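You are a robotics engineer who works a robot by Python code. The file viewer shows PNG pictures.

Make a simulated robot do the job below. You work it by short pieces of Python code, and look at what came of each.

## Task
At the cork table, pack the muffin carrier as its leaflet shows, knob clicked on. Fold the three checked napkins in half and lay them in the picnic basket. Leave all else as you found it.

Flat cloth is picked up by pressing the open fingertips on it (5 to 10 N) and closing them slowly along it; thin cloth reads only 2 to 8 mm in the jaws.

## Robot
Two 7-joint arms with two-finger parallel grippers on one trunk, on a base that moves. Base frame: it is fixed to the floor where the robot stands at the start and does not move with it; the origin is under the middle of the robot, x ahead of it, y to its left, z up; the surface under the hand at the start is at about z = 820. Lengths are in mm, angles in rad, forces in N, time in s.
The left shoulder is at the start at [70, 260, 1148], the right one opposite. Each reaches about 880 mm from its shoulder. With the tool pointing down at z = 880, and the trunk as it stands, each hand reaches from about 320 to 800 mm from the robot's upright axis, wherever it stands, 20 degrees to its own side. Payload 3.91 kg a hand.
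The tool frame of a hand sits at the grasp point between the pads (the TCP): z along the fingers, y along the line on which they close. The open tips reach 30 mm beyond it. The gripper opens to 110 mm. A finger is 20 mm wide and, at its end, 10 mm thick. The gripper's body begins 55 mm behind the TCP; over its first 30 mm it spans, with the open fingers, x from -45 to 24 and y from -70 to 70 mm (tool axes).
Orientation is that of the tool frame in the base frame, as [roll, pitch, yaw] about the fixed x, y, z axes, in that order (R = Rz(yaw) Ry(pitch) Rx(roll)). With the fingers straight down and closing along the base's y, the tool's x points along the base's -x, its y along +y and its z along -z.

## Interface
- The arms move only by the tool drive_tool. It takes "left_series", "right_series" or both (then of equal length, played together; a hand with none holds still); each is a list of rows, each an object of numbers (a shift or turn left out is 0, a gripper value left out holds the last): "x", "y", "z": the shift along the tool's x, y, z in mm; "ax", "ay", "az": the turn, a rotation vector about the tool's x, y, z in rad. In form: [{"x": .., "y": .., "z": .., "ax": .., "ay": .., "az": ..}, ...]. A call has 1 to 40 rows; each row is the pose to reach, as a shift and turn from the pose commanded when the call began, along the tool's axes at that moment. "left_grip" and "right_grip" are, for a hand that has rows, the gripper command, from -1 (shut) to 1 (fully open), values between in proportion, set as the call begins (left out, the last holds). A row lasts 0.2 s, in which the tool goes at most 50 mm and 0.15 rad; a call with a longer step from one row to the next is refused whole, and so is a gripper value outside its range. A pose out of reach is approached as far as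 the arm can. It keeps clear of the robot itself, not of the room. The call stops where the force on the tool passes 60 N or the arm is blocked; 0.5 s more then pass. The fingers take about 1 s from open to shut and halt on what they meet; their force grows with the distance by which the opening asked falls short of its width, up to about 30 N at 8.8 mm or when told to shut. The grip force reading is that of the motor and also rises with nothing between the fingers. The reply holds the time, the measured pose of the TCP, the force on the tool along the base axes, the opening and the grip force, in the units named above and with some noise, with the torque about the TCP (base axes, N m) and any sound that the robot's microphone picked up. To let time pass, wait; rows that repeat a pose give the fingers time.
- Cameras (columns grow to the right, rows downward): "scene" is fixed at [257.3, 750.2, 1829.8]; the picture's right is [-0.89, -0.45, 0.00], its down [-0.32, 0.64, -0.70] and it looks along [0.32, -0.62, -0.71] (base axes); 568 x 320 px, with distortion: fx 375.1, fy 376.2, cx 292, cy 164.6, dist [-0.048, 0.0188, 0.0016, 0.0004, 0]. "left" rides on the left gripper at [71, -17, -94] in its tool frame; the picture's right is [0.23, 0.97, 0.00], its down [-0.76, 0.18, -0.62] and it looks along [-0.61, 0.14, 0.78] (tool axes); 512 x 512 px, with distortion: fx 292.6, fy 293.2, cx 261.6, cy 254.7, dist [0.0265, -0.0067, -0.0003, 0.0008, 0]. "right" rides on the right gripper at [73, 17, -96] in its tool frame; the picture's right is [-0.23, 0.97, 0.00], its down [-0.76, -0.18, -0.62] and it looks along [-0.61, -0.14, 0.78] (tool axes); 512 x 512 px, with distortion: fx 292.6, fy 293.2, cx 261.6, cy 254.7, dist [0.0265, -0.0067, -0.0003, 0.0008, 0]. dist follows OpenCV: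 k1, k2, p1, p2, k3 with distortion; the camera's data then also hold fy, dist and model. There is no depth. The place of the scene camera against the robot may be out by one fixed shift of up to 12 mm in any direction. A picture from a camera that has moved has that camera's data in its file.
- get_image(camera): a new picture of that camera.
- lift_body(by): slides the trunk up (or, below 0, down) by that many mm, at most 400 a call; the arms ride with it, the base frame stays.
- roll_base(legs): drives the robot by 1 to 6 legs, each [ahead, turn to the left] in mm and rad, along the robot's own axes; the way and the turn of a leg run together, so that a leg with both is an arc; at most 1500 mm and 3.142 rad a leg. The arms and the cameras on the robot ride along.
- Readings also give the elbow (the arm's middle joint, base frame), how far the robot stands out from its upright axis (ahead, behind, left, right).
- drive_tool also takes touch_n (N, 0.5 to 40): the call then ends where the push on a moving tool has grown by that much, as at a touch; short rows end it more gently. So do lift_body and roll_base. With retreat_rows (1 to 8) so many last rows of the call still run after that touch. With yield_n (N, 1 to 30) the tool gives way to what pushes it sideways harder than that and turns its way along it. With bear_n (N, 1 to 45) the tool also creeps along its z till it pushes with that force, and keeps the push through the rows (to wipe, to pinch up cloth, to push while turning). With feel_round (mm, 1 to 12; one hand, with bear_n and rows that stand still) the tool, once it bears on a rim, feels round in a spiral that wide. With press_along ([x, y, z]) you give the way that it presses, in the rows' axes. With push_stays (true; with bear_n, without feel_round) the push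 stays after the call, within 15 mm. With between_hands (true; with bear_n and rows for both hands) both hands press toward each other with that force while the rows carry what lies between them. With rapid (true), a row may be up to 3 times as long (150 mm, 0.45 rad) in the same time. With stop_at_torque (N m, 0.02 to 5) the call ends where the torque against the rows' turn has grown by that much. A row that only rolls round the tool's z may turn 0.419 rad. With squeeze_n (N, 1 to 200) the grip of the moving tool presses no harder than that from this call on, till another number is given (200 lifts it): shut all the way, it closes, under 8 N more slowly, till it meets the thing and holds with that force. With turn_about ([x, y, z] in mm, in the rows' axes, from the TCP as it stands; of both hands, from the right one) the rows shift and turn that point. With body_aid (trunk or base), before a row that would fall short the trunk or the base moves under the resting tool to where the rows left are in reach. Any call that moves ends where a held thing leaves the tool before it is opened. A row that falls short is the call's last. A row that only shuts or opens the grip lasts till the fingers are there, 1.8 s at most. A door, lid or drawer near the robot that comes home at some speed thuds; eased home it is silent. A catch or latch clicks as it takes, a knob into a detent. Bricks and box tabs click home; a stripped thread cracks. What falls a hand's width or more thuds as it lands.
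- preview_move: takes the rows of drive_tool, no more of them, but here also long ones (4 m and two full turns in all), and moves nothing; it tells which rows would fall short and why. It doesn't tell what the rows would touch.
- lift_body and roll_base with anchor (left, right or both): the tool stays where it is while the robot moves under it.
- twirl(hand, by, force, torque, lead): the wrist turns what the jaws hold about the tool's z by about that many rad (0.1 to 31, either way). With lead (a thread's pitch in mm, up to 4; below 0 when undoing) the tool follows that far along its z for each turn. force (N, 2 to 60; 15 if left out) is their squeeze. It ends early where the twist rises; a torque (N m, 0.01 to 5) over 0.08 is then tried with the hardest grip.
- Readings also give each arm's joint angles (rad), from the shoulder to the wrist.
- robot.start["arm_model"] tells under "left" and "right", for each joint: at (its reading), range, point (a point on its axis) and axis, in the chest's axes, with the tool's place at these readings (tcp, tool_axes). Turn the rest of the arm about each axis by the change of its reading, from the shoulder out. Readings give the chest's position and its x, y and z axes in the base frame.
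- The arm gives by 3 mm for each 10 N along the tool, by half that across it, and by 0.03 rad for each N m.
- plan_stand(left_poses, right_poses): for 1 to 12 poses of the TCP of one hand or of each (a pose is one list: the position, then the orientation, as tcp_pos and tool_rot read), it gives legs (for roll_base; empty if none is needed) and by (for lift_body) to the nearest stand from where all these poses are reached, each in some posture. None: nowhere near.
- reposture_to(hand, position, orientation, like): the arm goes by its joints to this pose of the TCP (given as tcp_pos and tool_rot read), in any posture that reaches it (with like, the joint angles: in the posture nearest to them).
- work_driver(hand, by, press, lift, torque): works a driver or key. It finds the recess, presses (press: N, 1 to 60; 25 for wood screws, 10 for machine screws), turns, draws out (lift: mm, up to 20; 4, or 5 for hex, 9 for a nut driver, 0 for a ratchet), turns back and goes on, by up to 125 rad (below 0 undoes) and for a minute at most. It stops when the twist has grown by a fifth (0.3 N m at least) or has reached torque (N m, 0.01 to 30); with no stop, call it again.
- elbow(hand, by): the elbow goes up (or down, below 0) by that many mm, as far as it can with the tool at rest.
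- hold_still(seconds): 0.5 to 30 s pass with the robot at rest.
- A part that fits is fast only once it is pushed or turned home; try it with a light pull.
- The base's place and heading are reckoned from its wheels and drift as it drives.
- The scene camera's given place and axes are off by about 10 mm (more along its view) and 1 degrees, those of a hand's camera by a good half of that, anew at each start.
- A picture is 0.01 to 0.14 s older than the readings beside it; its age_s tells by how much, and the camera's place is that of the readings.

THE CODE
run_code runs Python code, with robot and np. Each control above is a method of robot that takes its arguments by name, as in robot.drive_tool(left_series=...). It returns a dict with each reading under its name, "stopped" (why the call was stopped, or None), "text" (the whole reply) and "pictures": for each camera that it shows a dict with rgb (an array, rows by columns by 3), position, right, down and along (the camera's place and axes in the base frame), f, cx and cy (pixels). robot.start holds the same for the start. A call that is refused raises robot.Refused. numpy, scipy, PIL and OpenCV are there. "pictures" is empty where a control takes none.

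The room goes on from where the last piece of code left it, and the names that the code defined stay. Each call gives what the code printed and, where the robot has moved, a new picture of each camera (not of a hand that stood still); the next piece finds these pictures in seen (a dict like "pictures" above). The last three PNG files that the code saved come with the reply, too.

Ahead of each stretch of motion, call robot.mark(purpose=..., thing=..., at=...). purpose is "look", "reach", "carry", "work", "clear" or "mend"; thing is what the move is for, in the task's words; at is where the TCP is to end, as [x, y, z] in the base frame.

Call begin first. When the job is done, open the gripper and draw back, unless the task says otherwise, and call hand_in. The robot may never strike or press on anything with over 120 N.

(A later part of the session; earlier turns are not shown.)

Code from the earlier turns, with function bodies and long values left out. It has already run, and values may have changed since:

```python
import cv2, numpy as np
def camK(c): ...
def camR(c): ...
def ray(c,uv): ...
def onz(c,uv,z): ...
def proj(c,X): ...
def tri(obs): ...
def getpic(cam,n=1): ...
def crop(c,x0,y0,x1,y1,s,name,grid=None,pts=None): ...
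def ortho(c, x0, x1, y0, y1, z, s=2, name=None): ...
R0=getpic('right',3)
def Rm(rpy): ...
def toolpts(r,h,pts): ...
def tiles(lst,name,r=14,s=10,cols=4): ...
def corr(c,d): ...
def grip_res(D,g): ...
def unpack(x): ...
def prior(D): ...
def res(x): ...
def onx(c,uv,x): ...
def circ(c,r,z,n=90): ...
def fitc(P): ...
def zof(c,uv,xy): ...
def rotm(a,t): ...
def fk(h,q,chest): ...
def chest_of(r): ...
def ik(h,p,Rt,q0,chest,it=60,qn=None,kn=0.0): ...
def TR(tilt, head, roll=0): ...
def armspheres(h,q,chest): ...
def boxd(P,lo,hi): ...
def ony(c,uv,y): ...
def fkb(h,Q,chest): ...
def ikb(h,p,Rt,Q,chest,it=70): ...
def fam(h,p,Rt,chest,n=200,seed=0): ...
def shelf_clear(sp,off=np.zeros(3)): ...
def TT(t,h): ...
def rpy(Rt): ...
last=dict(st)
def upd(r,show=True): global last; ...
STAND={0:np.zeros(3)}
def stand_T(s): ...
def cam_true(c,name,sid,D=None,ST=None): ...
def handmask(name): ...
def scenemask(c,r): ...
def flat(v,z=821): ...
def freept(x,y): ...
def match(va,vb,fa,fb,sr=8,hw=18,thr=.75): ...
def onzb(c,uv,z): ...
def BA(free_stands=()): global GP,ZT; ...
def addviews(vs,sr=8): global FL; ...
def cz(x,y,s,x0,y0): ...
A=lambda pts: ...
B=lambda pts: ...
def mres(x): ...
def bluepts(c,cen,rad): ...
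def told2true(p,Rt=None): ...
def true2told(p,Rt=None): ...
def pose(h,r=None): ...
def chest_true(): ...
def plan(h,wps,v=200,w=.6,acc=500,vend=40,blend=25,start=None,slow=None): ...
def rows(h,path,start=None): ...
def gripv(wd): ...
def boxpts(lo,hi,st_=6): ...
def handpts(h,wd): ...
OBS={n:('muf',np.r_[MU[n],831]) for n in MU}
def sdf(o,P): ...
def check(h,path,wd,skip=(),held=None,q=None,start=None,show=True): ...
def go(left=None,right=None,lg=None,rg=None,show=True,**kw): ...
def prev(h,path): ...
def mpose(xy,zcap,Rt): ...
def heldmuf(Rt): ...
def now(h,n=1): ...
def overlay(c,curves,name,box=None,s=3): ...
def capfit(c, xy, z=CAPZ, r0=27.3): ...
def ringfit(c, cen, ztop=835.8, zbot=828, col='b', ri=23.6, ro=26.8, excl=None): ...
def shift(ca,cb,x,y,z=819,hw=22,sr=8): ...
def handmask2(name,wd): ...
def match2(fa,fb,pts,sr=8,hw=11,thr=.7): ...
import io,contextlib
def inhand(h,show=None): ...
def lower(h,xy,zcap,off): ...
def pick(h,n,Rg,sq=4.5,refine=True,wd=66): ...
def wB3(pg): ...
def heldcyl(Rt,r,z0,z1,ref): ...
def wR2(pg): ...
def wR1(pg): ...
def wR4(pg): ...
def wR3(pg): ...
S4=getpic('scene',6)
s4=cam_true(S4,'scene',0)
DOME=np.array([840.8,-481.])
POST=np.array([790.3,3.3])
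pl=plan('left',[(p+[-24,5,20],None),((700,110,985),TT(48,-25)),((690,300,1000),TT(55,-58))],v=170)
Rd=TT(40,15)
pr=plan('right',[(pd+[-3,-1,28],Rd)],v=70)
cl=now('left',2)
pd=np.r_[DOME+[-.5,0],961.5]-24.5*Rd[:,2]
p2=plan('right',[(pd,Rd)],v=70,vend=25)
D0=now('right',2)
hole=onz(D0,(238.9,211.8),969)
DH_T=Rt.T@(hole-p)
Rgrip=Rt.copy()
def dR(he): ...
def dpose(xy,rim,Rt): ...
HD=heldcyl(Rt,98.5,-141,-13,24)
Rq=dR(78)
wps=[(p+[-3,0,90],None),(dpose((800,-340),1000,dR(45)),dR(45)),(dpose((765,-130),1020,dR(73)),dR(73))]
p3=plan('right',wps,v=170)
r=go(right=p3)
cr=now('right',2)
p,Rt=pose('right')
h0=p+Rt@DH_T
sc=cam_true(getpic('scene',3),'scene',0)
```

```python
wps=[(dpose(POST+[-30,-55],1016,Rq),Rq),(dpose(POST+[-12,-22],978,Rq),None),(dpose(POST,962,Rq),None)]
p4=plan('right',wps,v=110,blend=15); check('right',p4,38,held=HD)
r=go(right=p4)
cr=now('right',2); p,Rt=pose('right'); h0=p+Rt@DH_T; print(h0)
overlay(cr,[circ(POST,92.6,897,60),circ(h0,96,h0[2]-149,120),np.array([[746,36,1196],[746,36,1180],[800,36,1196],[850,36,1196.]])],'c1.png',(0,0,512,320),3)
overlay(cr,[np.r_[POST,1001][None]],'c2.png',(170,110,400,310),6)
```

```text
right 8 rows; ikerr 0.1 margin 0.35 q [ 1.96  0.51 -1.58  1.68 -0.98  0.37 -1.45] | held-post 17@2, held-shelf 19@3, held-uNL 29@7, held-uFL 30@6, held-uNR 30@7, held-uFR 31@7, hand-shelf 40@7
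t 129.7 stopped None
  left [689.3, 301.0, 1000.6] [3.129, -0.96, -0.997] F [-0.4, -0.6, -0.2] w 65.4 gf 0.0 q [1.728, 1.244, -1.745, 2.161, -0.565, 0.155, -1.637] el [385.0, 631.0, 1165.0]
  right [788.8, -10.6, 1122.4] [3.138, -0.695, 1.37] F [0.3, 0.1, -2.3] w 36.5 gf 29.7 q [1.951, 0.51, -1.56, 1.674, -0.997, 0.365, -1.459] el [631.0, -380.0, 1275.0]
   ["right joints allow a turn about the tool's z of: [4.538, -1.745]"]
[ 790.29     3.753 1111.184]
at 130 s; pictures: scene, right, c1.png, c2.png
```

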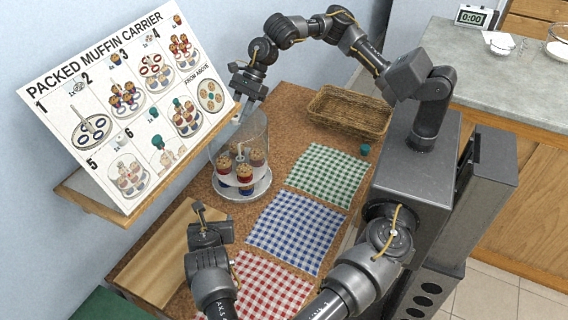

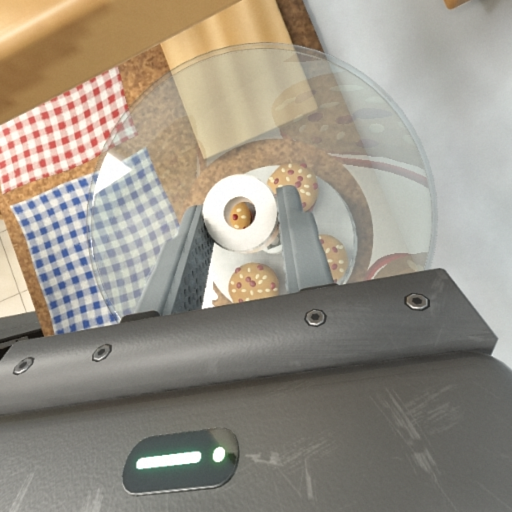

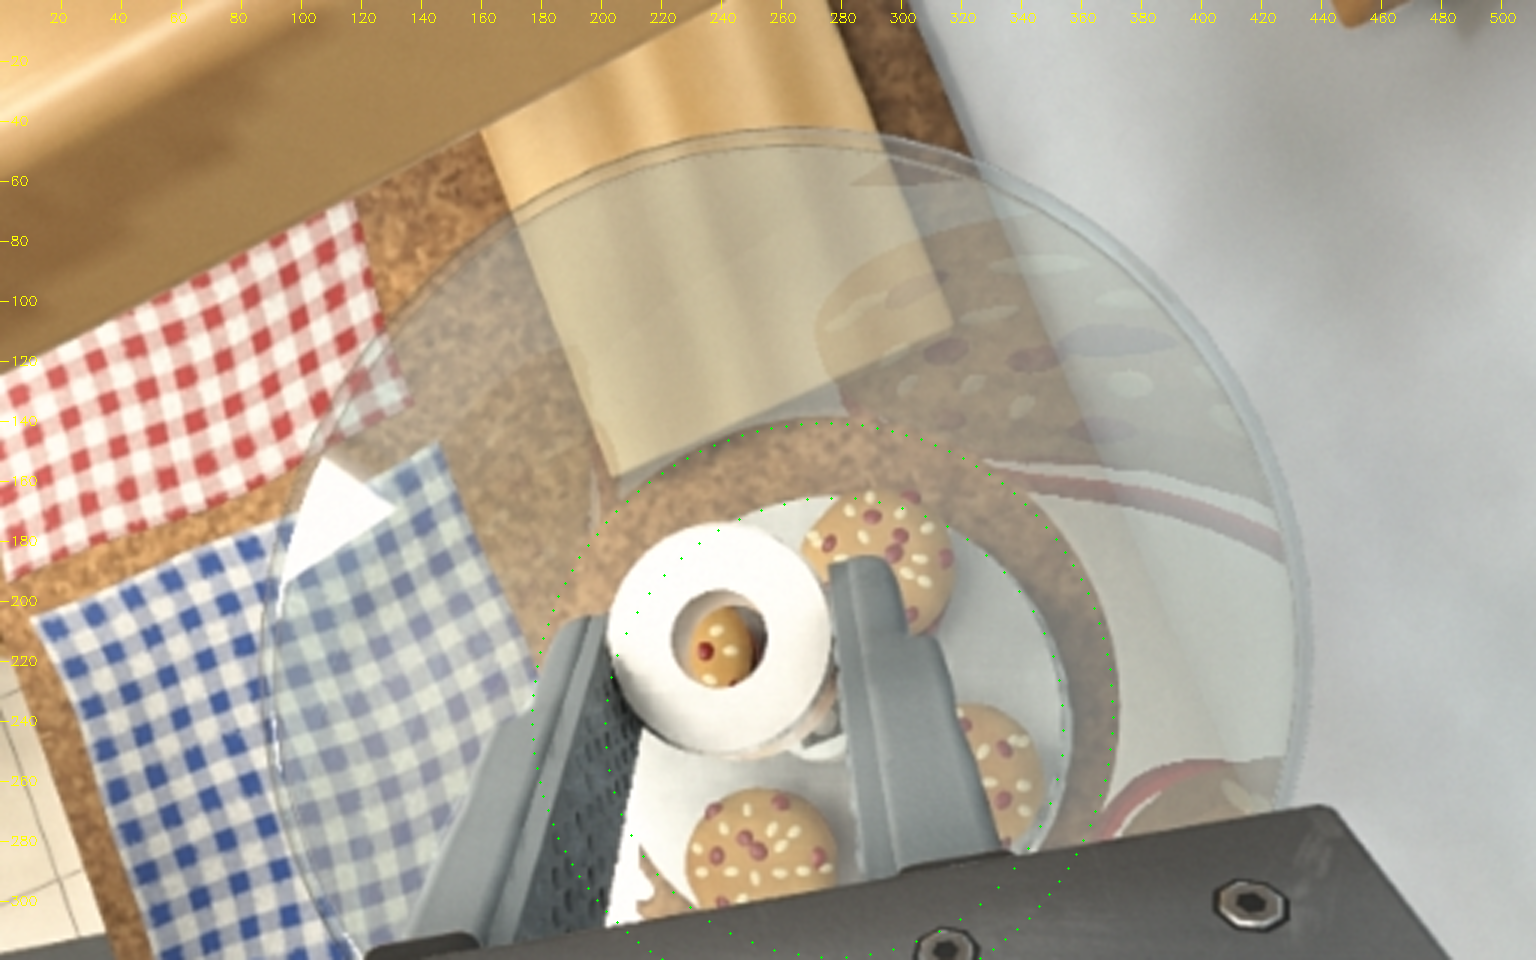

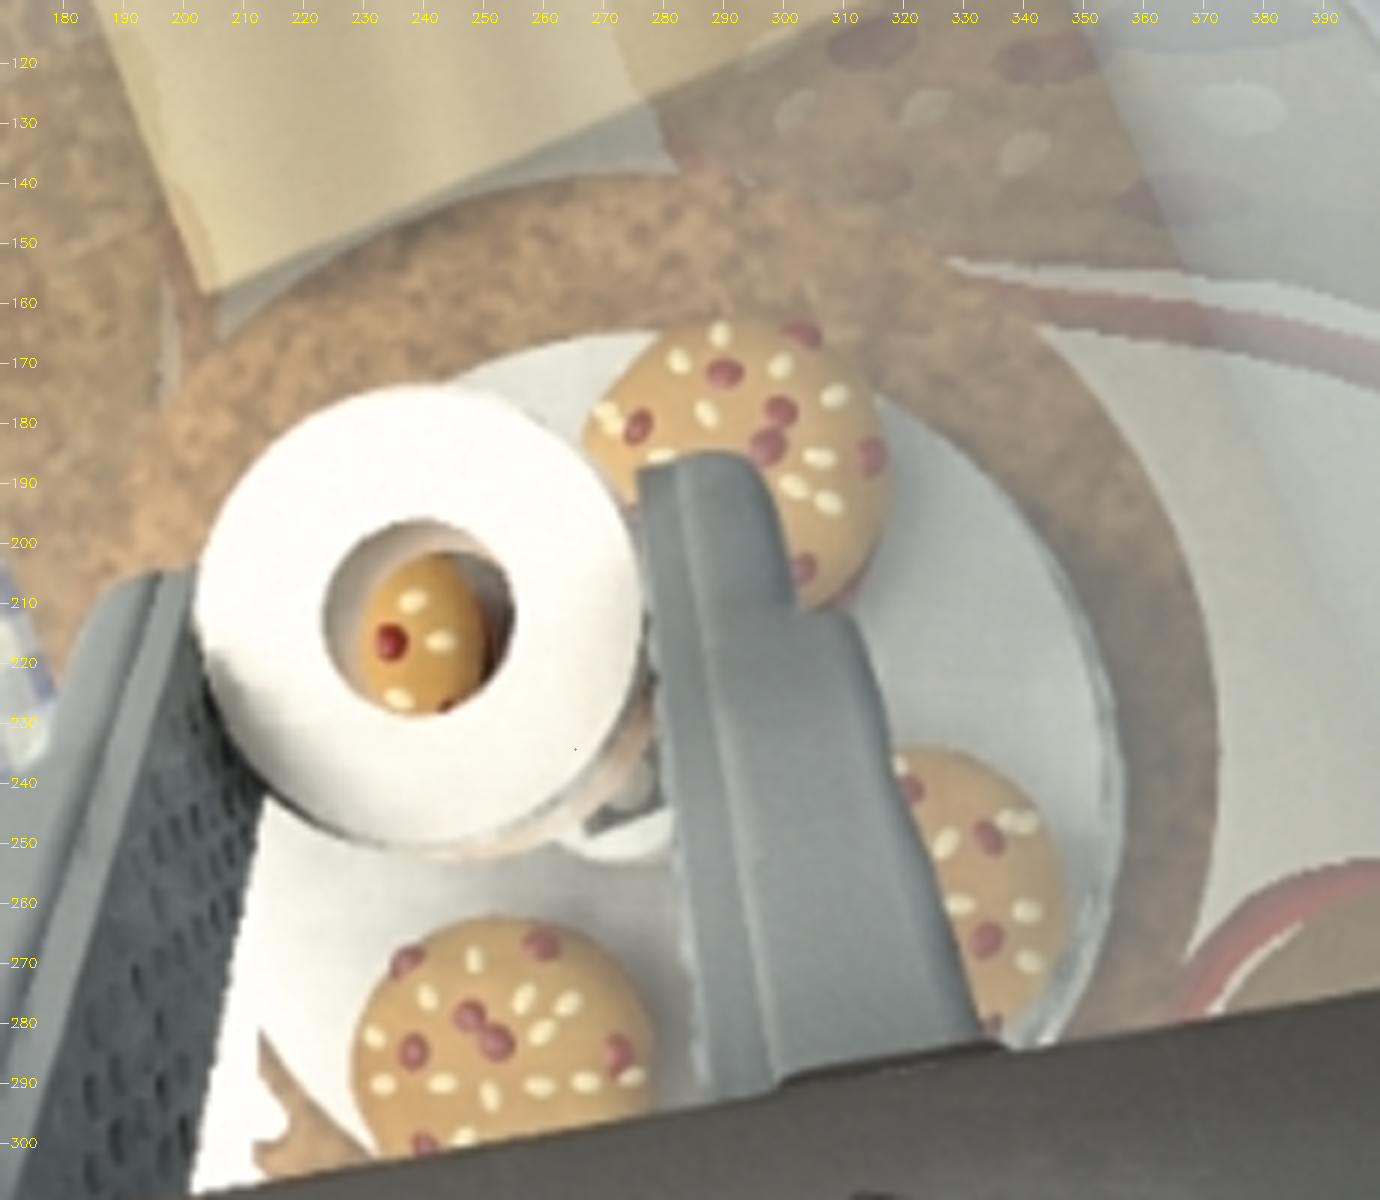

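```python
def planeX(c,uv1,uv2,c2,uv):
    n=np.cross(ray(c,uv1),ray(c,uv2)); o=np.array(c2['position']); d=ray(c2,uv); return o+d*((np.array(c['position'])-o)@n)/(d@n)
print('bottom corner',planeX(cr,(0,124.3),(238,0),s4,(241,107)),'top',planeX(cr,(0,47),(85,0),s4,(240.5,102.5)))
print('cam',cr['position'])
X=planeX(cr,(0,124.3),(238,0),s4,(241,107))
for uv in[(0,124.3),(120,63),(238,0)]: print(onz(cr,uv,X[2]))
print('bracket bit',onx(cr,(449,9),950),onx(cr,(449,9),925))
sc=cam_true(getpic('scene',4),'scene',0); crop(sc,205,40,295,150,11,'c2.png',5)
HP=handpts('right',37); W=p+HP[:,:3]@Rt.T; print('hand max y',(W[:,1]+HP[:,3]).max(), 'camera centre',W[-4])
print(fitc([onz(cr,uv,897) for uv in[(245,171),(278,164.3),(320,178),(340,197),(353,235)]]))
print(fitc([onz(cr,uv,h0[2]-149) for uv in[(206,166),(245,143),(278,138.3),(343,164.5),(365,196),(372.5,232),(367,270)]]))
```

```text
bottom corner [ 747.79    34.809 1182.912] top [ 748.084   34.943 1198.584]
cam [ 808.116  -27.952 1251.024]
[ 750.09    34.792 1182.912]
[ 786.197   34.41  1182.912]
[ 818.652   34.295 1182.912]
bracket bit [ 950.      77.416 1059.328] [ 925.      58.85  1093.105]
hand max y 19.964394564841527 camera centre [ 806.559  -18.198 1254.713]
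(array([788.622,   4.485]), np.float64(93.79288375396169))
(array([791.139,   4.416]), np.float64(97.71433884495458))
at 130 s; pictures: c2.png
```

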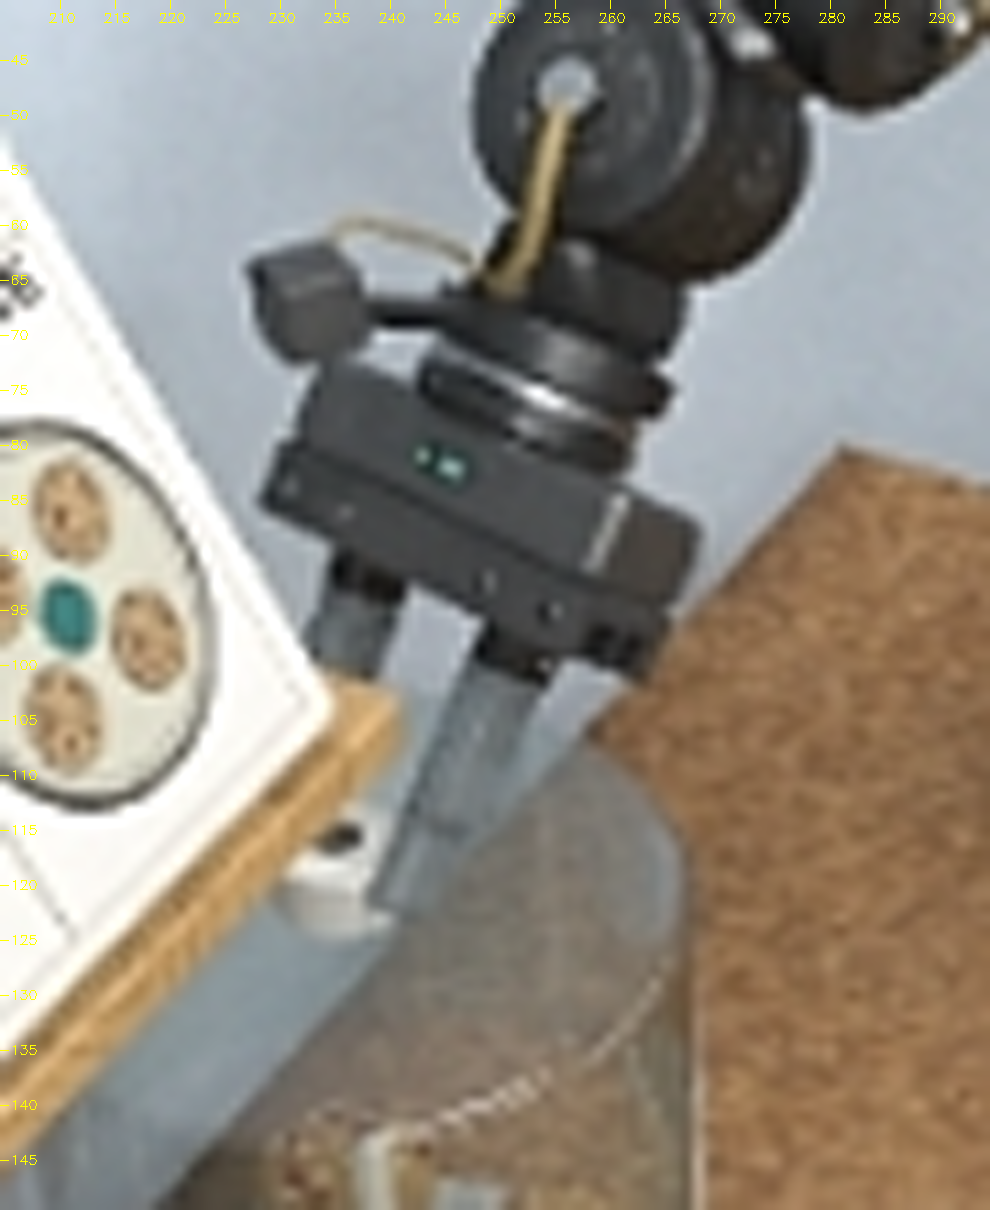

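```python
PT=np.array([789.5,3.7]); tg=dpose(PT,831,Rq)
p5=plan('right',[(dpose(PT,952,Rq),Rq),(tg-[0,0,7],None)],v=100,blend=4)
r=go(right=p5,touch_n=6); p,Rt=pose('right'); print('rim z',(p+Rt@DH_T)[2]-149,(p+Rt@DH_T)[:2])
cl=now('left',2); crop(cl,200,0,460,190,6,'c2.png',20)
cr=now('right',2); crop(cr,60,20,460,320,4,'c1.png',20)
```

```text
t 135.9 stopped stopped in row 8 (right hand): the force on the tool changed by as much as was asked; the commanded pose now lies on the row's line, as far along as the tool got
  left [689.4, 301.1, 1000.4] [3.128, -0.96, -0.995] F [-0.2, -0.2, 0.0] w 65.4 gf 0.1 q [1.728, 1.244, -1.745, 2.161, -0.565, 0.155, -1.639] el [385.0, 631.0, 1165.0]
  right [787.6, -10.1, 990.3] [3.138, -0.696, 1.368] F [0.4, 0.6, -1.7] w 36.5 gf 29.7 q [1.721, 0.543, -1.644, 1.766, -0.848, 0.143, -1.546] el [648.0, -390.0, 1196.0]
   ["right joints allow a turn about the tool's z of: [4.712, -1.571]", "stopped in row 8 (right hand): the force on the tool changed by as much as was asked; the commanded pose now lies on the row's line, as far along as the tool got"]
rim z 830.0999999999999 [789.126   4.265]
at 136 s; pictures: scene, right, c2.png, c1.png
```

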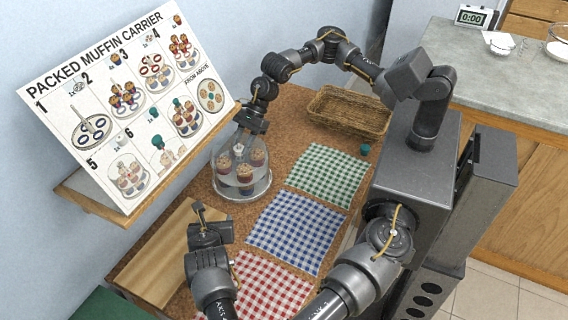

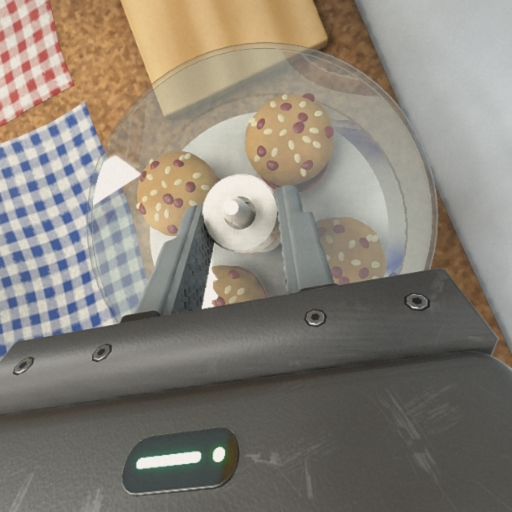

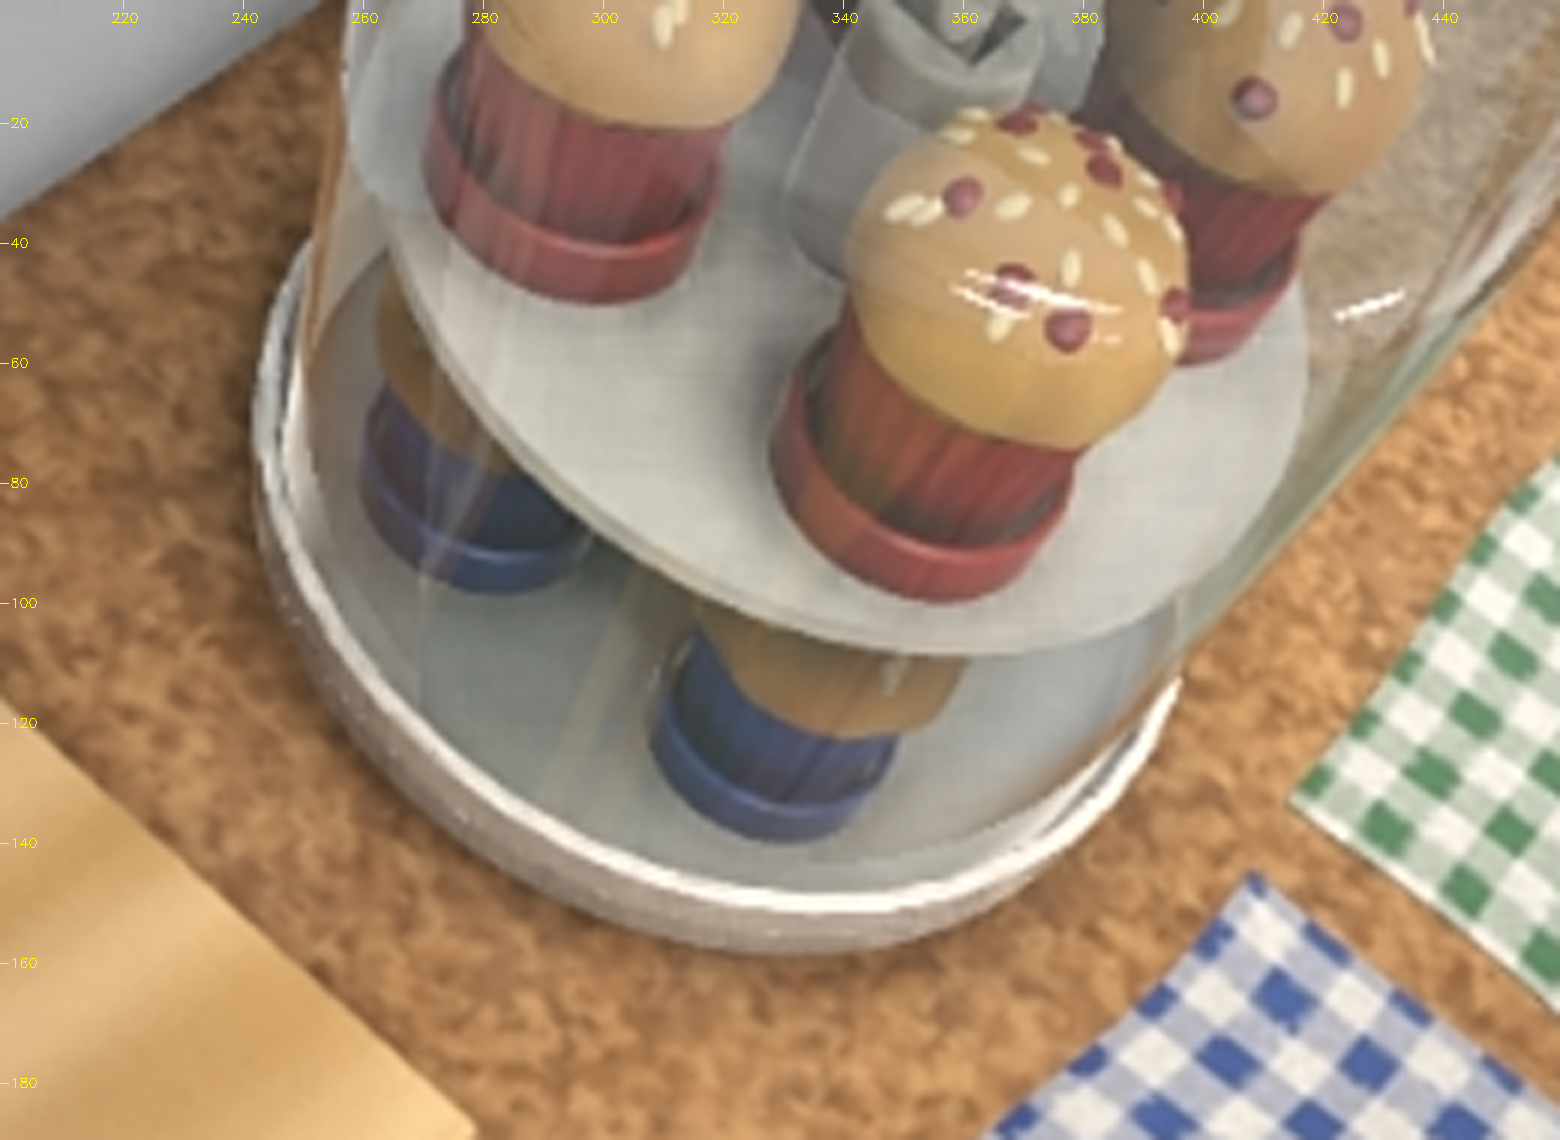

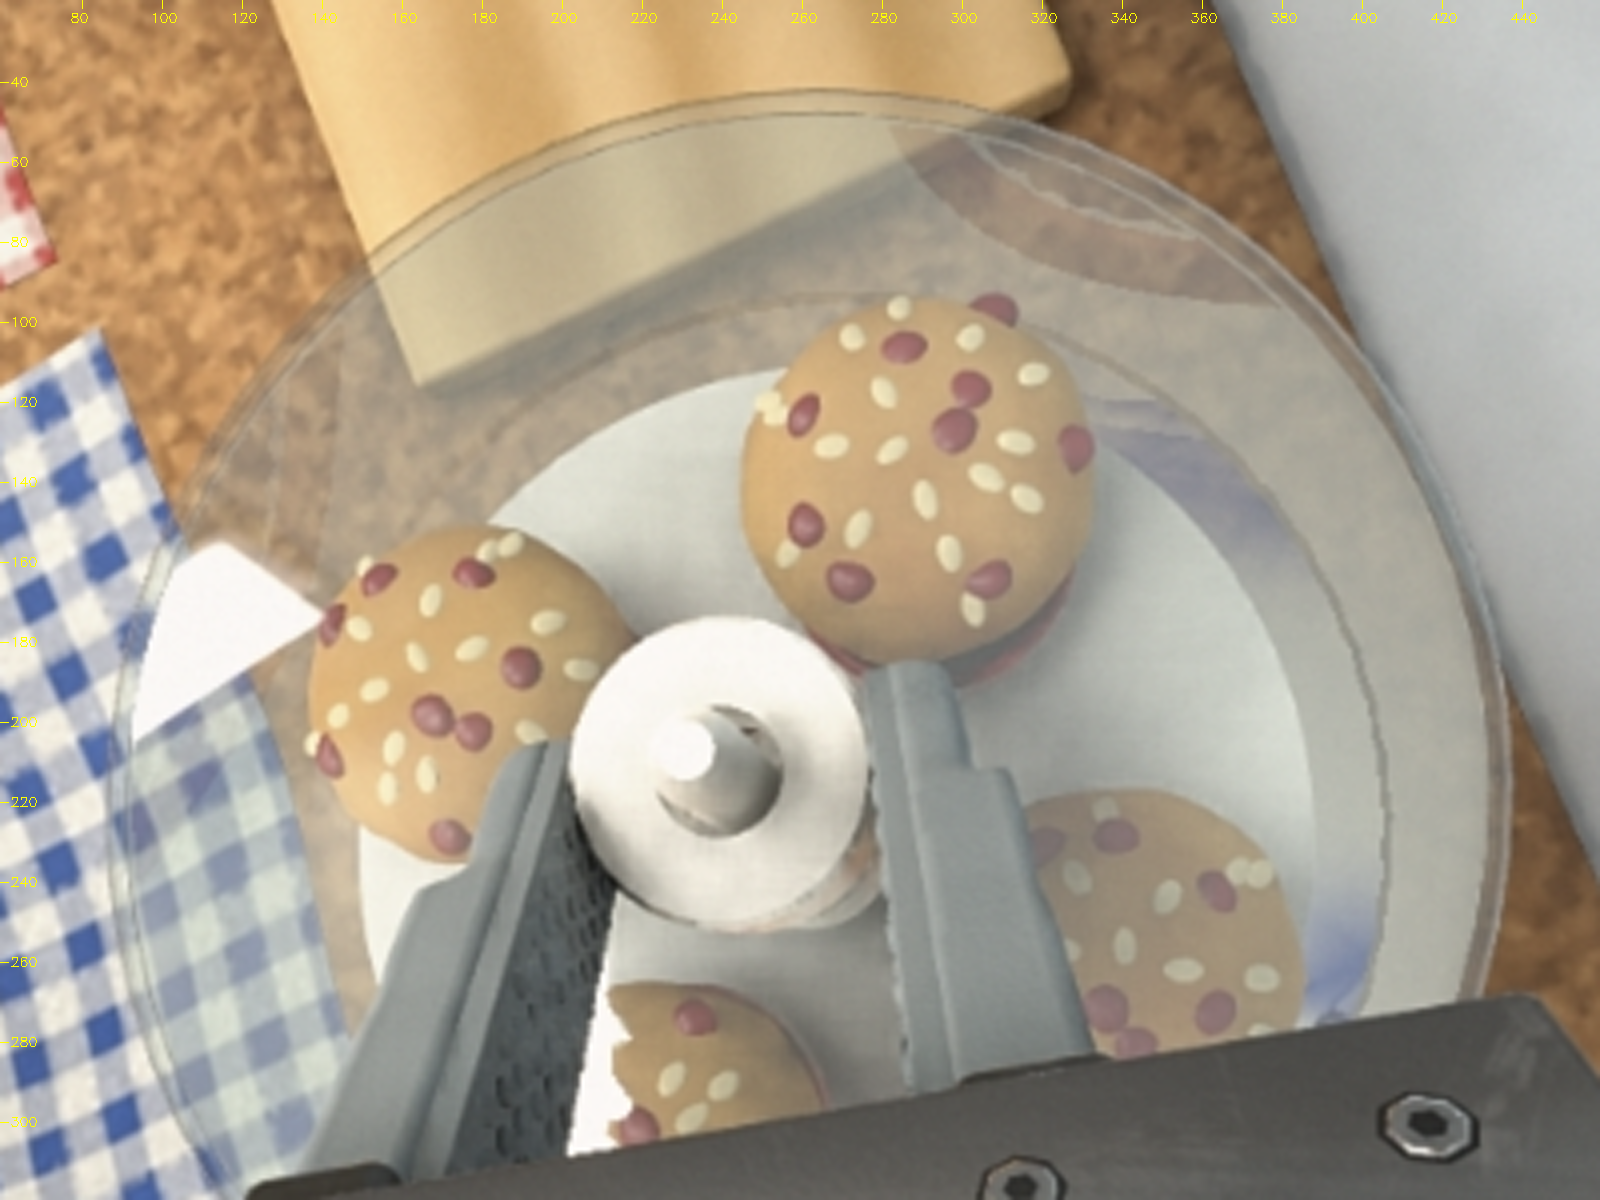

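```python
print('post tip',tri([(cr,(231.3,206.8)),(s4,(238.3,142.6))]),onz(cr,(231.3,206.8),1001))
OBS['dome']=('cyl',POST,99,820,958); OBS['collar']=('cyl',POST,19,820,979)
for n in list(OBS):
    if n[0] in 'mu' or n in('tray','hub','postfoot'): del OBS[n]
r0=cam_true(R0,'right',0)
print('knob',tri([(s4,(365,147.3)),(r0,(58,182.5))]))
crop(R0,20,145,100,215,10,'c1.png',5); crop(S4,352,135,378,162,28,'c2.png',5)
for bx,hd,bz in [(40,.078,1148),(40,.078,1250),(90,.078,1250),(90,.078,1330),(90,-.2,1250),(40,-.2,1148)]:
    ch=(np.array([bx,0,bz]),rotm([0,0,1],hd)); out=[]
    for nm,p_,ti,he in [('pick',(425,-314,868),30,0),('pick',(425,-314,868),30,15),('pick',(425,-314,868),38,0),('put',(783,-8,1050),30,50),('put',(783,-8,1050),38,50)]:
        F=[f for f in fam('right',p_,TT(ti,he),ch,n=100) if f[0][0]>.3 and f[0][2]<0]
        out.append('%s%d/%d:%s'%(nm,ti,he,'%.2f'%max(f[2] for f in F) if F else 'none'))
    print(bx,hd,bz,out)
```

```text
post tip (array([ 790.281,    3.587, 1001.52 ]), [array([ 0.6, -0.9]), array([ 0.1, -0. ])]) [ 789.854    3.487 1001.   ]
knob (array([ 437.098, -313.904,  860.722]), [array([0.1, 0.1]), array([0. , 0.6])])
40 0.078 1148 ['pick30/0:none', 'pick30/15:none', 'pick38/0:none', 'put30/50:0.51', 'put38/50:0.61']
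40 0.078 1250 ['pick30/0:0.06', 'pick30/15:0.10', 'pick38/0:0.06', 'put30/50:0.55', 'put38/50:0.66']
90 0.078 1250 ['pick30/0:none', 'pick30/15:none', 'pick38/0:none', 'put30/50:0.60', 'put38/50:0.68']
90 0.078 1330 ['pick30/0:0.20', 'pick30/15:0.22', 'pick38/0:0.18', 'put30/50:0.65', 'put38/50:0.72']
90 -0.2 1250 ['pick30/0:0.11', 'pick30/15:0.14', 'pick38/0:0.10', 'put30/50:0.16', 'put38/50:0.29']
40 -0.2 1148 ['pick30/0:0.06', 'pick30/15:0.09', 'pick38/0:none', 'put30/50:none', 'put38/50:0.09']
at 136 s; pictures: c1.png, c2.png
```

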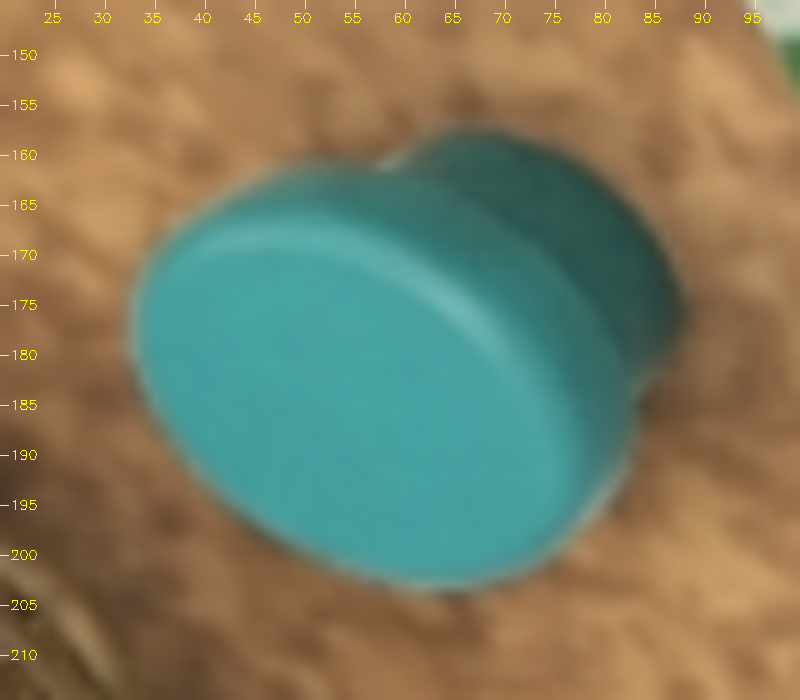

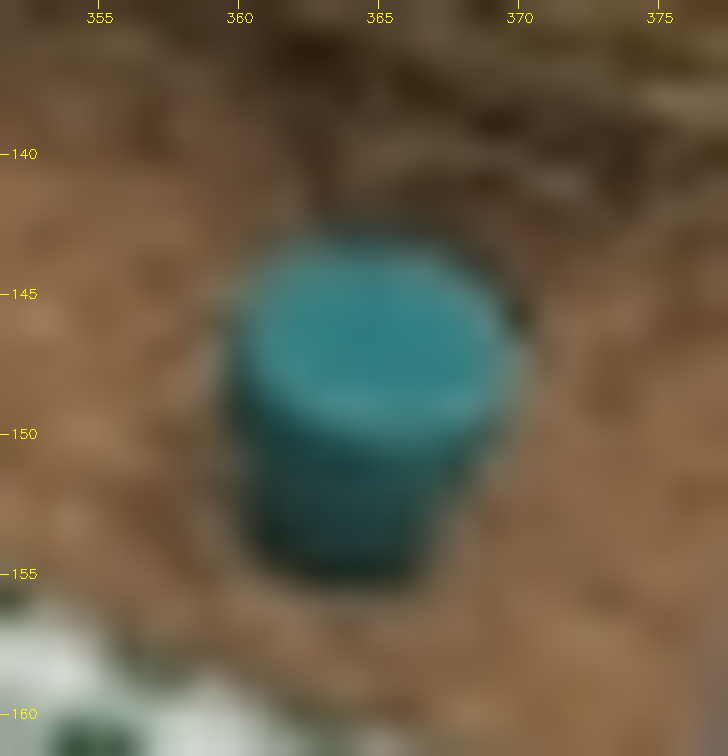

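```python
for bx,hd,bz in [(0,.078,1148),(0,0,1148),(-30,.078,1148),(0,.078,1230),(0,0,1230),(0,0,1280)]:
    ch=(np.array([bx,-8 if hd else -5,bz]),rotm([0,0,1],hd)); out=[]
    for nm,p_,ti,he in [('pick',(425,-314,868),25,5),('pick',(425,-314,868),33,5),('pick',(425,-314,868),33,15),('put',(783,-8,1050),33,35),('put',(783,-8,1050),33,50),('put',(783,-8,1020),33,50)]:
        F=[f for f in fam('right',p_,TT(ti,he),ch,n=100) if f[0][0]>.3 and f[0][2]<0]
        out.append('%s%d/%d:%s'%(nm,ti,he,'%.2f'%max(f[2] for f in F) if F else 'none'))
    print(bx,hd,bz,out)
print('top',fitc([onz(r0,uv,860) for uv in[(32.7,177),(62,203.7),(42,195),(77,197)]]),'bottom',fitc([onz(r0,uv,820) for uv in[(60,159.5),(68,157.3),(80,162.5),(88,175),(84,182)]]))
for z in(842,845,848): print(z,fitc([onz(r0,uv,z) for uv in[(45,162.7),(54,160.7),(68,166.5),(79,178),(83,187)]]))
crop(S4,295,70,410,155,12,'c1.png',5)
for z,nm in((895,'o1.png'),(826,'o2.png')): ortho(s4,360,780,-680,-330,z,2.5,nm)
```

```text
0 0.078 1148 ['pick25/5:none', 'pick33/5:none', 'pick33/15:none', 'put33/35:0.40', 'put33/50:0.40', 'put33/50:0.42']
0 0 1148 ['pick25/5:0.05', 'pick33/5:none', 'pick33/15:0.03', 'put33/35:0.24', 'put33/50:0.22', 'put33/50:0.24']
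-30 0.078 1148 ['pick25/5:0.09', 'pick33/5:0.03', 'pick33/15:0.06', 'put33/35:0.24', 'put33/50:0.07', 'put33/50:0.13']
0 0.078 1230 ['pick25/5:0.14', 'pick33/5:0.11', 'pick33/15:0.13', 'put33/35:0.44', 'put33/50:0.44', 'put33/50:0.44']
0 0 1230 ['pick25/5:0.20', 'pick33/5:0.16', 'pick33/15:0.18', 'put33/35:0.27', 'put33/50:0.23', 'put33/50:0.23']
0 0 1280 ['pick25/5:0.32', 'pick33/5:0.29', 'pick33/15:0.30', 'put33/35:0.26', 'put33/50:0.24', 'put33/50:0.21']
top (array([ 439.19 , -318.311]), np.float64(19.0982718976394)) bottom (array([ 439.885, -322.378]), np.float64(14.44206492796123))
842 (array([ 441.1  , -325.018]), np.float64(20.272245671005415))
845 (array([ 440.288, -322.711]), np.float64(20.057612050594816))
848 (array([ 439.476, -320.403]), np.float64(19.842978430170845))
at 136 s; pictures: c1.png, o1.png, o2.png
```

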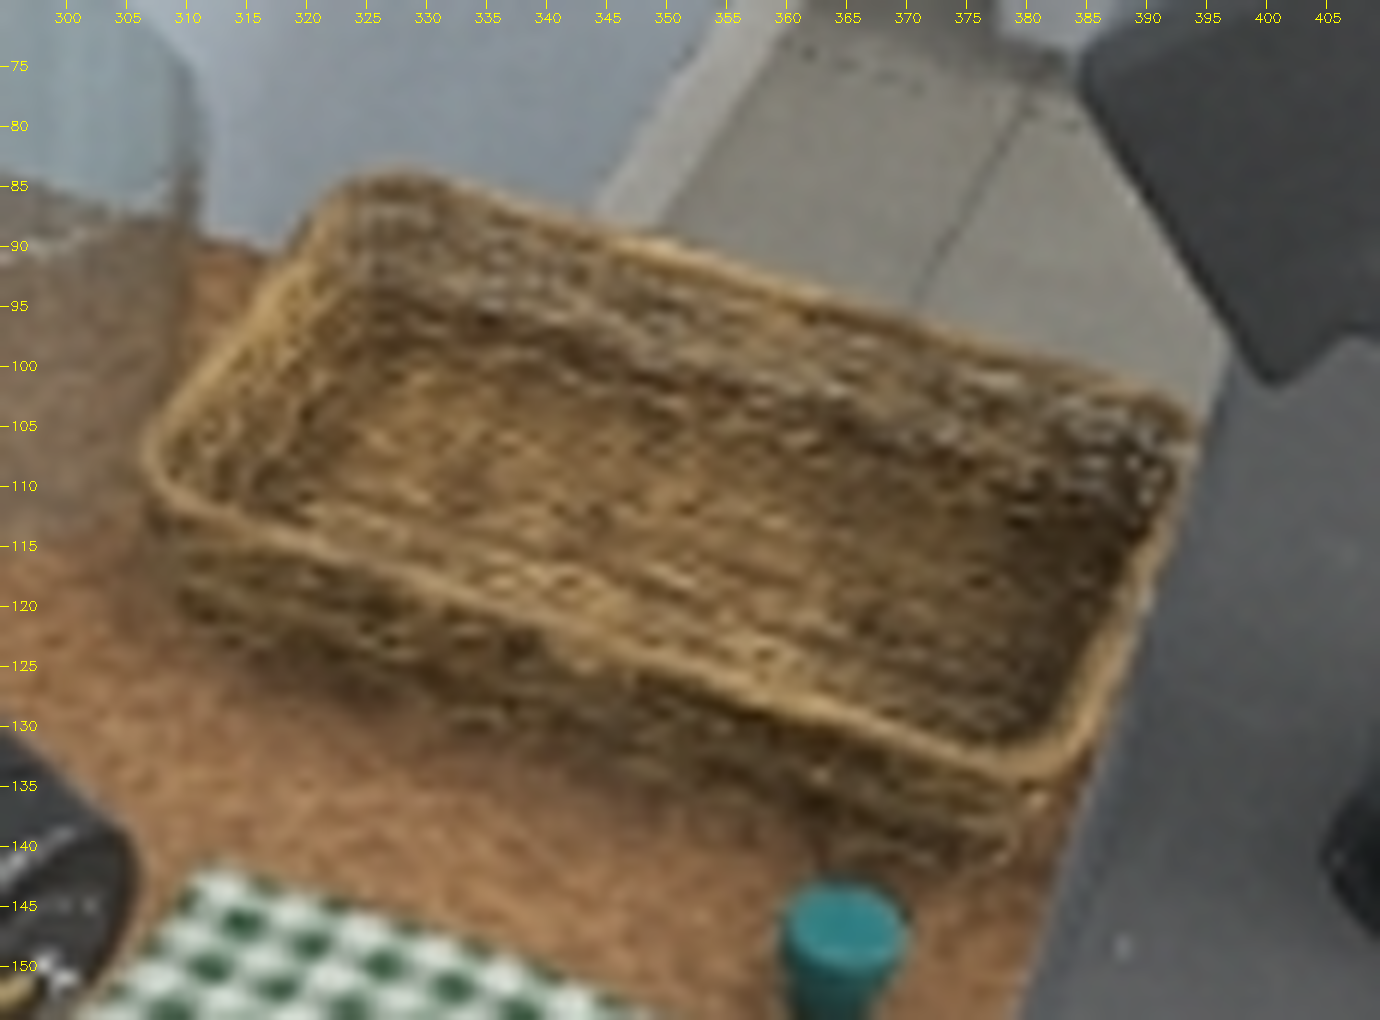

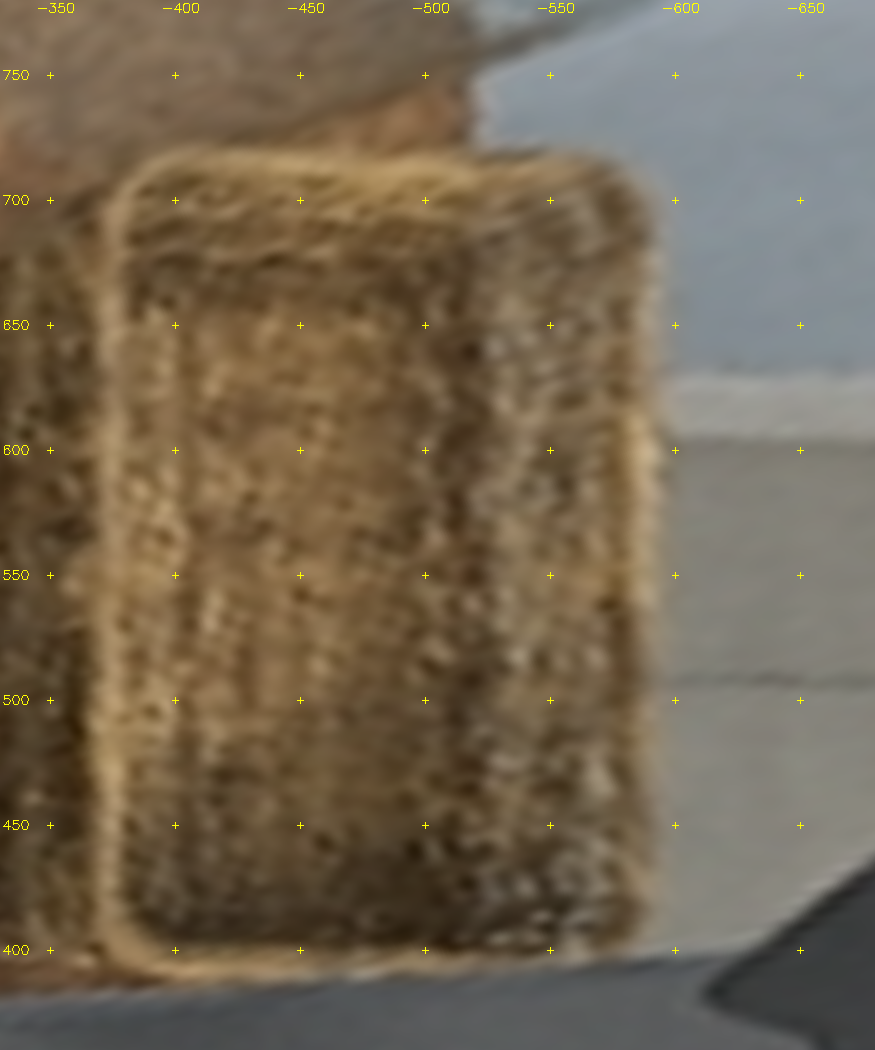

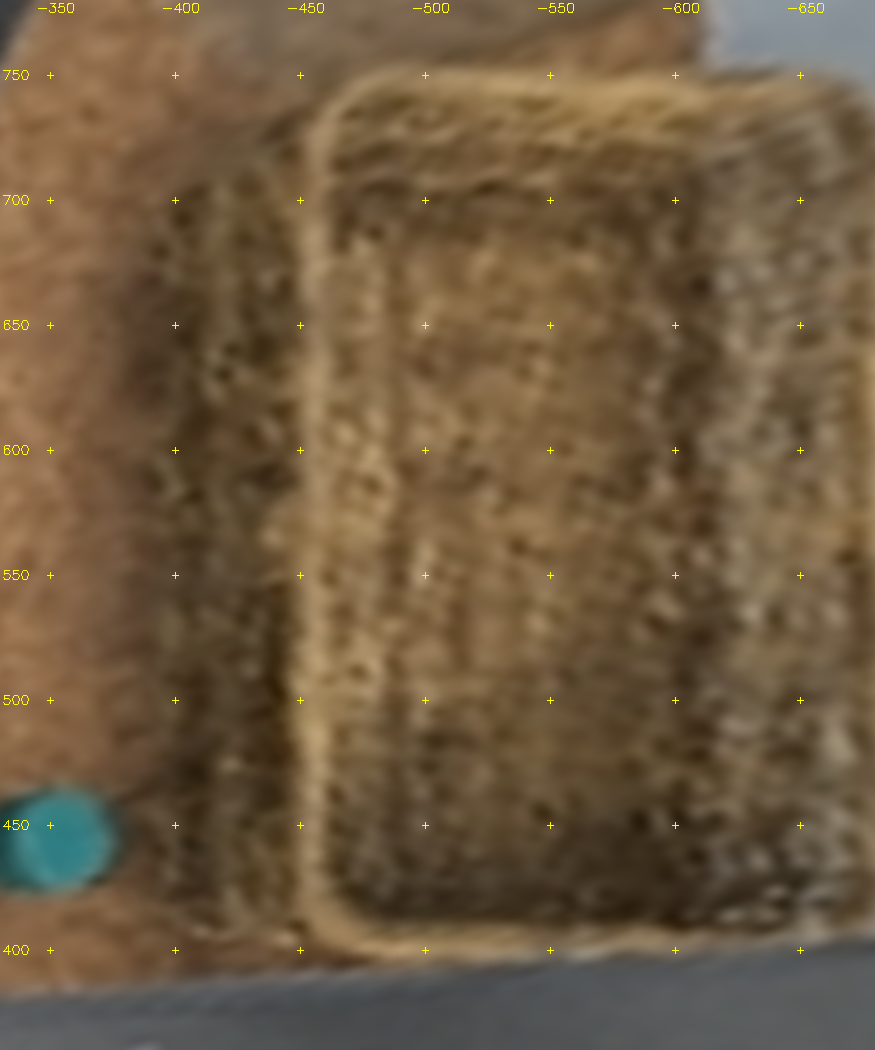

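```python
KN=np.array([439.7,-321.]); OBS['knob']=('cyl',KN,20,820,858); OBS['basket']=('box',(390,-612,820),(730,-383,886))
p,Rt=pose('right')
pr=plan('right',[(p+[-5,-25,28],None),((760,-150,1030),TT(38,55)),((670,-290,1005),TT(33,18))]); check('right',pr,66,skip=['collar','dome'])
robot.mark(purpose='clear',thing='dome of the muffin carrier',at=[670,-290,1005])
go(right=[pose('right')],rg=66,show=False)
r=go(right=pr); assert r['stopped'] is None
# would the hands be reachable while the trunk rises under them?
ch=chest_true()
for h in('left','right'):
    p_,R_=pose(h); q,e,er=ik(h,p_,R_,last[h+'_joint angles'],(ch[0]+[0,0,120],ch[1])); print(h,q.round(2),e)
robot.mark(purpose='reach',thing='knob',at=[427,-323,870])
r=upd(robot.roll_base(legs=[[-190,-0.03]]))
r=upd(robot.lift_body(by=120,anchor='both')); print(last['chest position'],last['robot x, y, heading'])
```

```text
right 12 rows; ikerr 7.5 margin 0.03 q [ 2.56  0.98 -2.52  2.48 -0.87 -0.24 -0.51] | hand-post 26@0
t 139.8 stopped None
  left [689.6, 300.3, 1000.7] [3.129, -0.958, -0.997] F [-0.4, -0.3, -0.3] w 65.4 gf 0.2 q [1.728, 1.244, -1.745, 2.161, -0.565, 0.155, -1.639] el [385.0, 631.0, 1165.0]
  right [672.9, -289.8, 1004.5] [-3.135, -0.579, 0.316] F [0.6, 0.3, 0.1] w 66.1 gf 0.1 q [2.581, 0.97, -2.555, 2.513, -0.85, -0.274, -0.49] el [465.0, -538.0, 1327.0]
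   ["right joints allow a turn about the tool's z of: [3.491, -2.443]"]
left [ 1.45  1.19 -1.87  2.06 -0.31  0.07 -1.89] 0.0009843926831838712
right [ 2.11  1.03 -2.52  2.44 -0.67 -0.64 -0.73] 0.05384102466847169
t 142.1 stopped None
  left [505.5, 278.1, 1000.2] [3.128, -0.96, -1.016] F [-0.4, -0.4, -0.2] w 65.4 gf 0.0 q [1.728, 1.244, -1.745, 2.161, -0.565, 0.155, -1.639] el [208.0, 614.0, 1165.0]
  right [476.1, -312.2, 1004.1] [-3.136, -0.574, 0.297] F [0.8, 0.0, -0.4] w 66.1 gf 0.1 q [2.581, 0.972, -2.553, 2.512, -0.853, -0.269, -0.492] el [263.0, -556.0, 1326.0]
t 144.4 stopped None
  left [505.2, 277.5, 1000.2] [3.131, -0.958, -1.018] F [-0.3, -0.5, -0.1] w 65.4 gf 0.0 q [1.445, 1.194, -1.845, 2.061, -0.323, 0.07, -1.887] el [224.0, 607.0, 1235.0]
  right [475.5, -312.9, 1003.7] [-3.136, -0.576, 0.297] F [0.3, 0.1, 0.0] w 66.1 gf 0.1 q [2.133, 1.018, -2.553, 2.445, -0.653, -0.628, -0.733] el [314.0, -564.0, 1356.0]
[21.0, -5.1, 1264.4] [20.4, -5.3, 0.054]
at 144 s; pictures: scene, right, left
```

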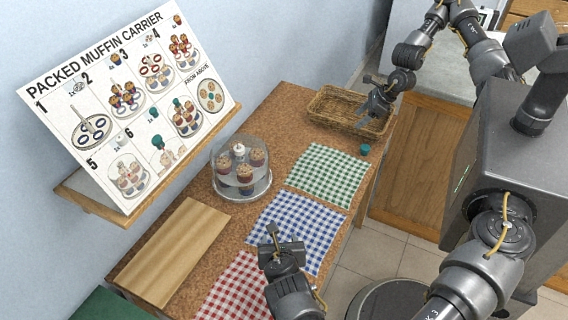

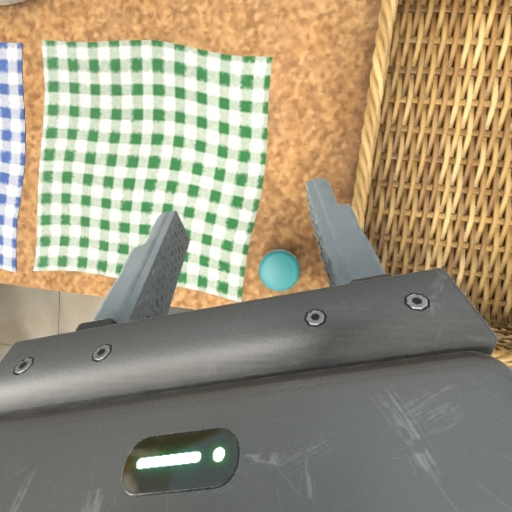

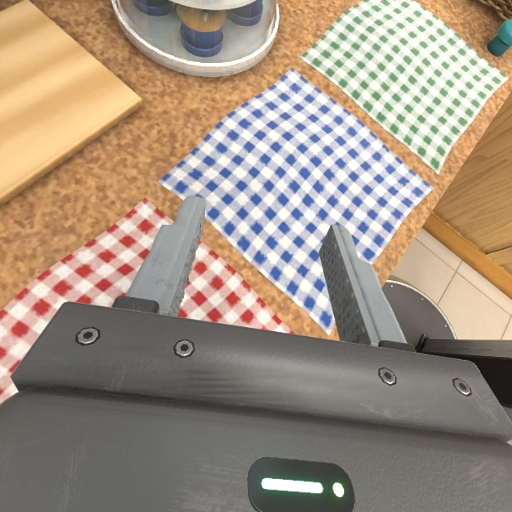

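```python
L5=getpic('left',2); R5=getpic('right',2)
STAND[2]=STAND[1].copy(); SID=2
addviews([dict(c=L5,n='left',s=2,m=handmask2('left',65)),dict(c=R5,n='right',s=2,m=handmask2('right',66))])
with contextlib.redirect_stdout(io.StringIO()) as fo: BA([1,2])
print('\n'.join(fo.getvalue().split('\n')[-22:]))
r5=cam_true(R5,'right',2); r0=cam_true(R0,'right',0); s4=cam_true(S4,'scene',0)
crop(R5,240,235,320,305,10,'c1.png',5)
print('knob',tri([(r5,(279.3,270)),(r0,(55.5,185)),(s4,(364.9,146.6))]))
print('basket rim', [tri([(r5,a),(r0,b)]) for a,b in []])
ortho(r5,370,780,-620,-250,882,2.5,'o1.png')
```

```text
7 8 10 [-1.1   1.06] [0.21 0.13]
2 9 3 [-0.35 -0.15] [0.38 0.08]
4 9 4 [ 0.1  -0.96] [0.4  0.73]
5 9 8 [-0.26  0.73] [0.9  0.43]
6 9 3 [-0.14  0.03] [0.31 0.23]
7 9 13 [-1.01 -0.17] [0.27 0.35]
8 9 15 [ 0.12 -1.3 ] [0.29 0.19]
0 10 3 [-1.08 -1.27] [0.39 0.32]
1 10 30 [-0.38 -0.23] [0.37 0.38]
2 10 18 [ 0.23 -0.14] [0.16 0.12]
3 10 49 [-0.54 -0.74] [0.39 0.77]
4 10 19 [ 0.34 -0.43] [0.15 0.22]
5 10 48 [-0.2  -0.23] [0.47 0.81]
7 10 7 [-0.72  0.55] [0.48 0.58]
9 10 5 [ 0.46 -0.71] [0.67 1.64]
0 11 8 [0.18 0.49] [0.32 0.85]
1 11 21 [0.48 0.54] [0.31 1.33]
3 11 26 [0.38 1.6 ] [0.37 0.2 ]
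5 11 6 [ 0.15 -0.39] [0.19 0.87]
10 11 35 [1.12 1.58] [0.16 1.48]
{'scene': array([-13.182, -17.547,   6.407,   0.017,  -0.041,  -0.002]), 'left': array([  0.324,  -3.625, -14.64 ,  -0.004,   0.013,  -0.009]), 'right': array([ 6.356,  5.428, -8.639, -0.011, -0.017, -0.014])} [  9.799  22.51  -64.891  25.046  45.684  27.686] 819.7017639313307 {0: array([0., 0., 0.]), 1: array([ 0.362,  0.856, -0.003]), 2: array([-0.386,  0.832, -0.002])}

knob (array([ 440.366, -324.072,  853.217]), [array([-0.3, -0.5]), array([-1.3,  0.1]), array([-0. ,  0.2])])
basket rim []
at 144 s; pictures: c1.png, o1.png
```

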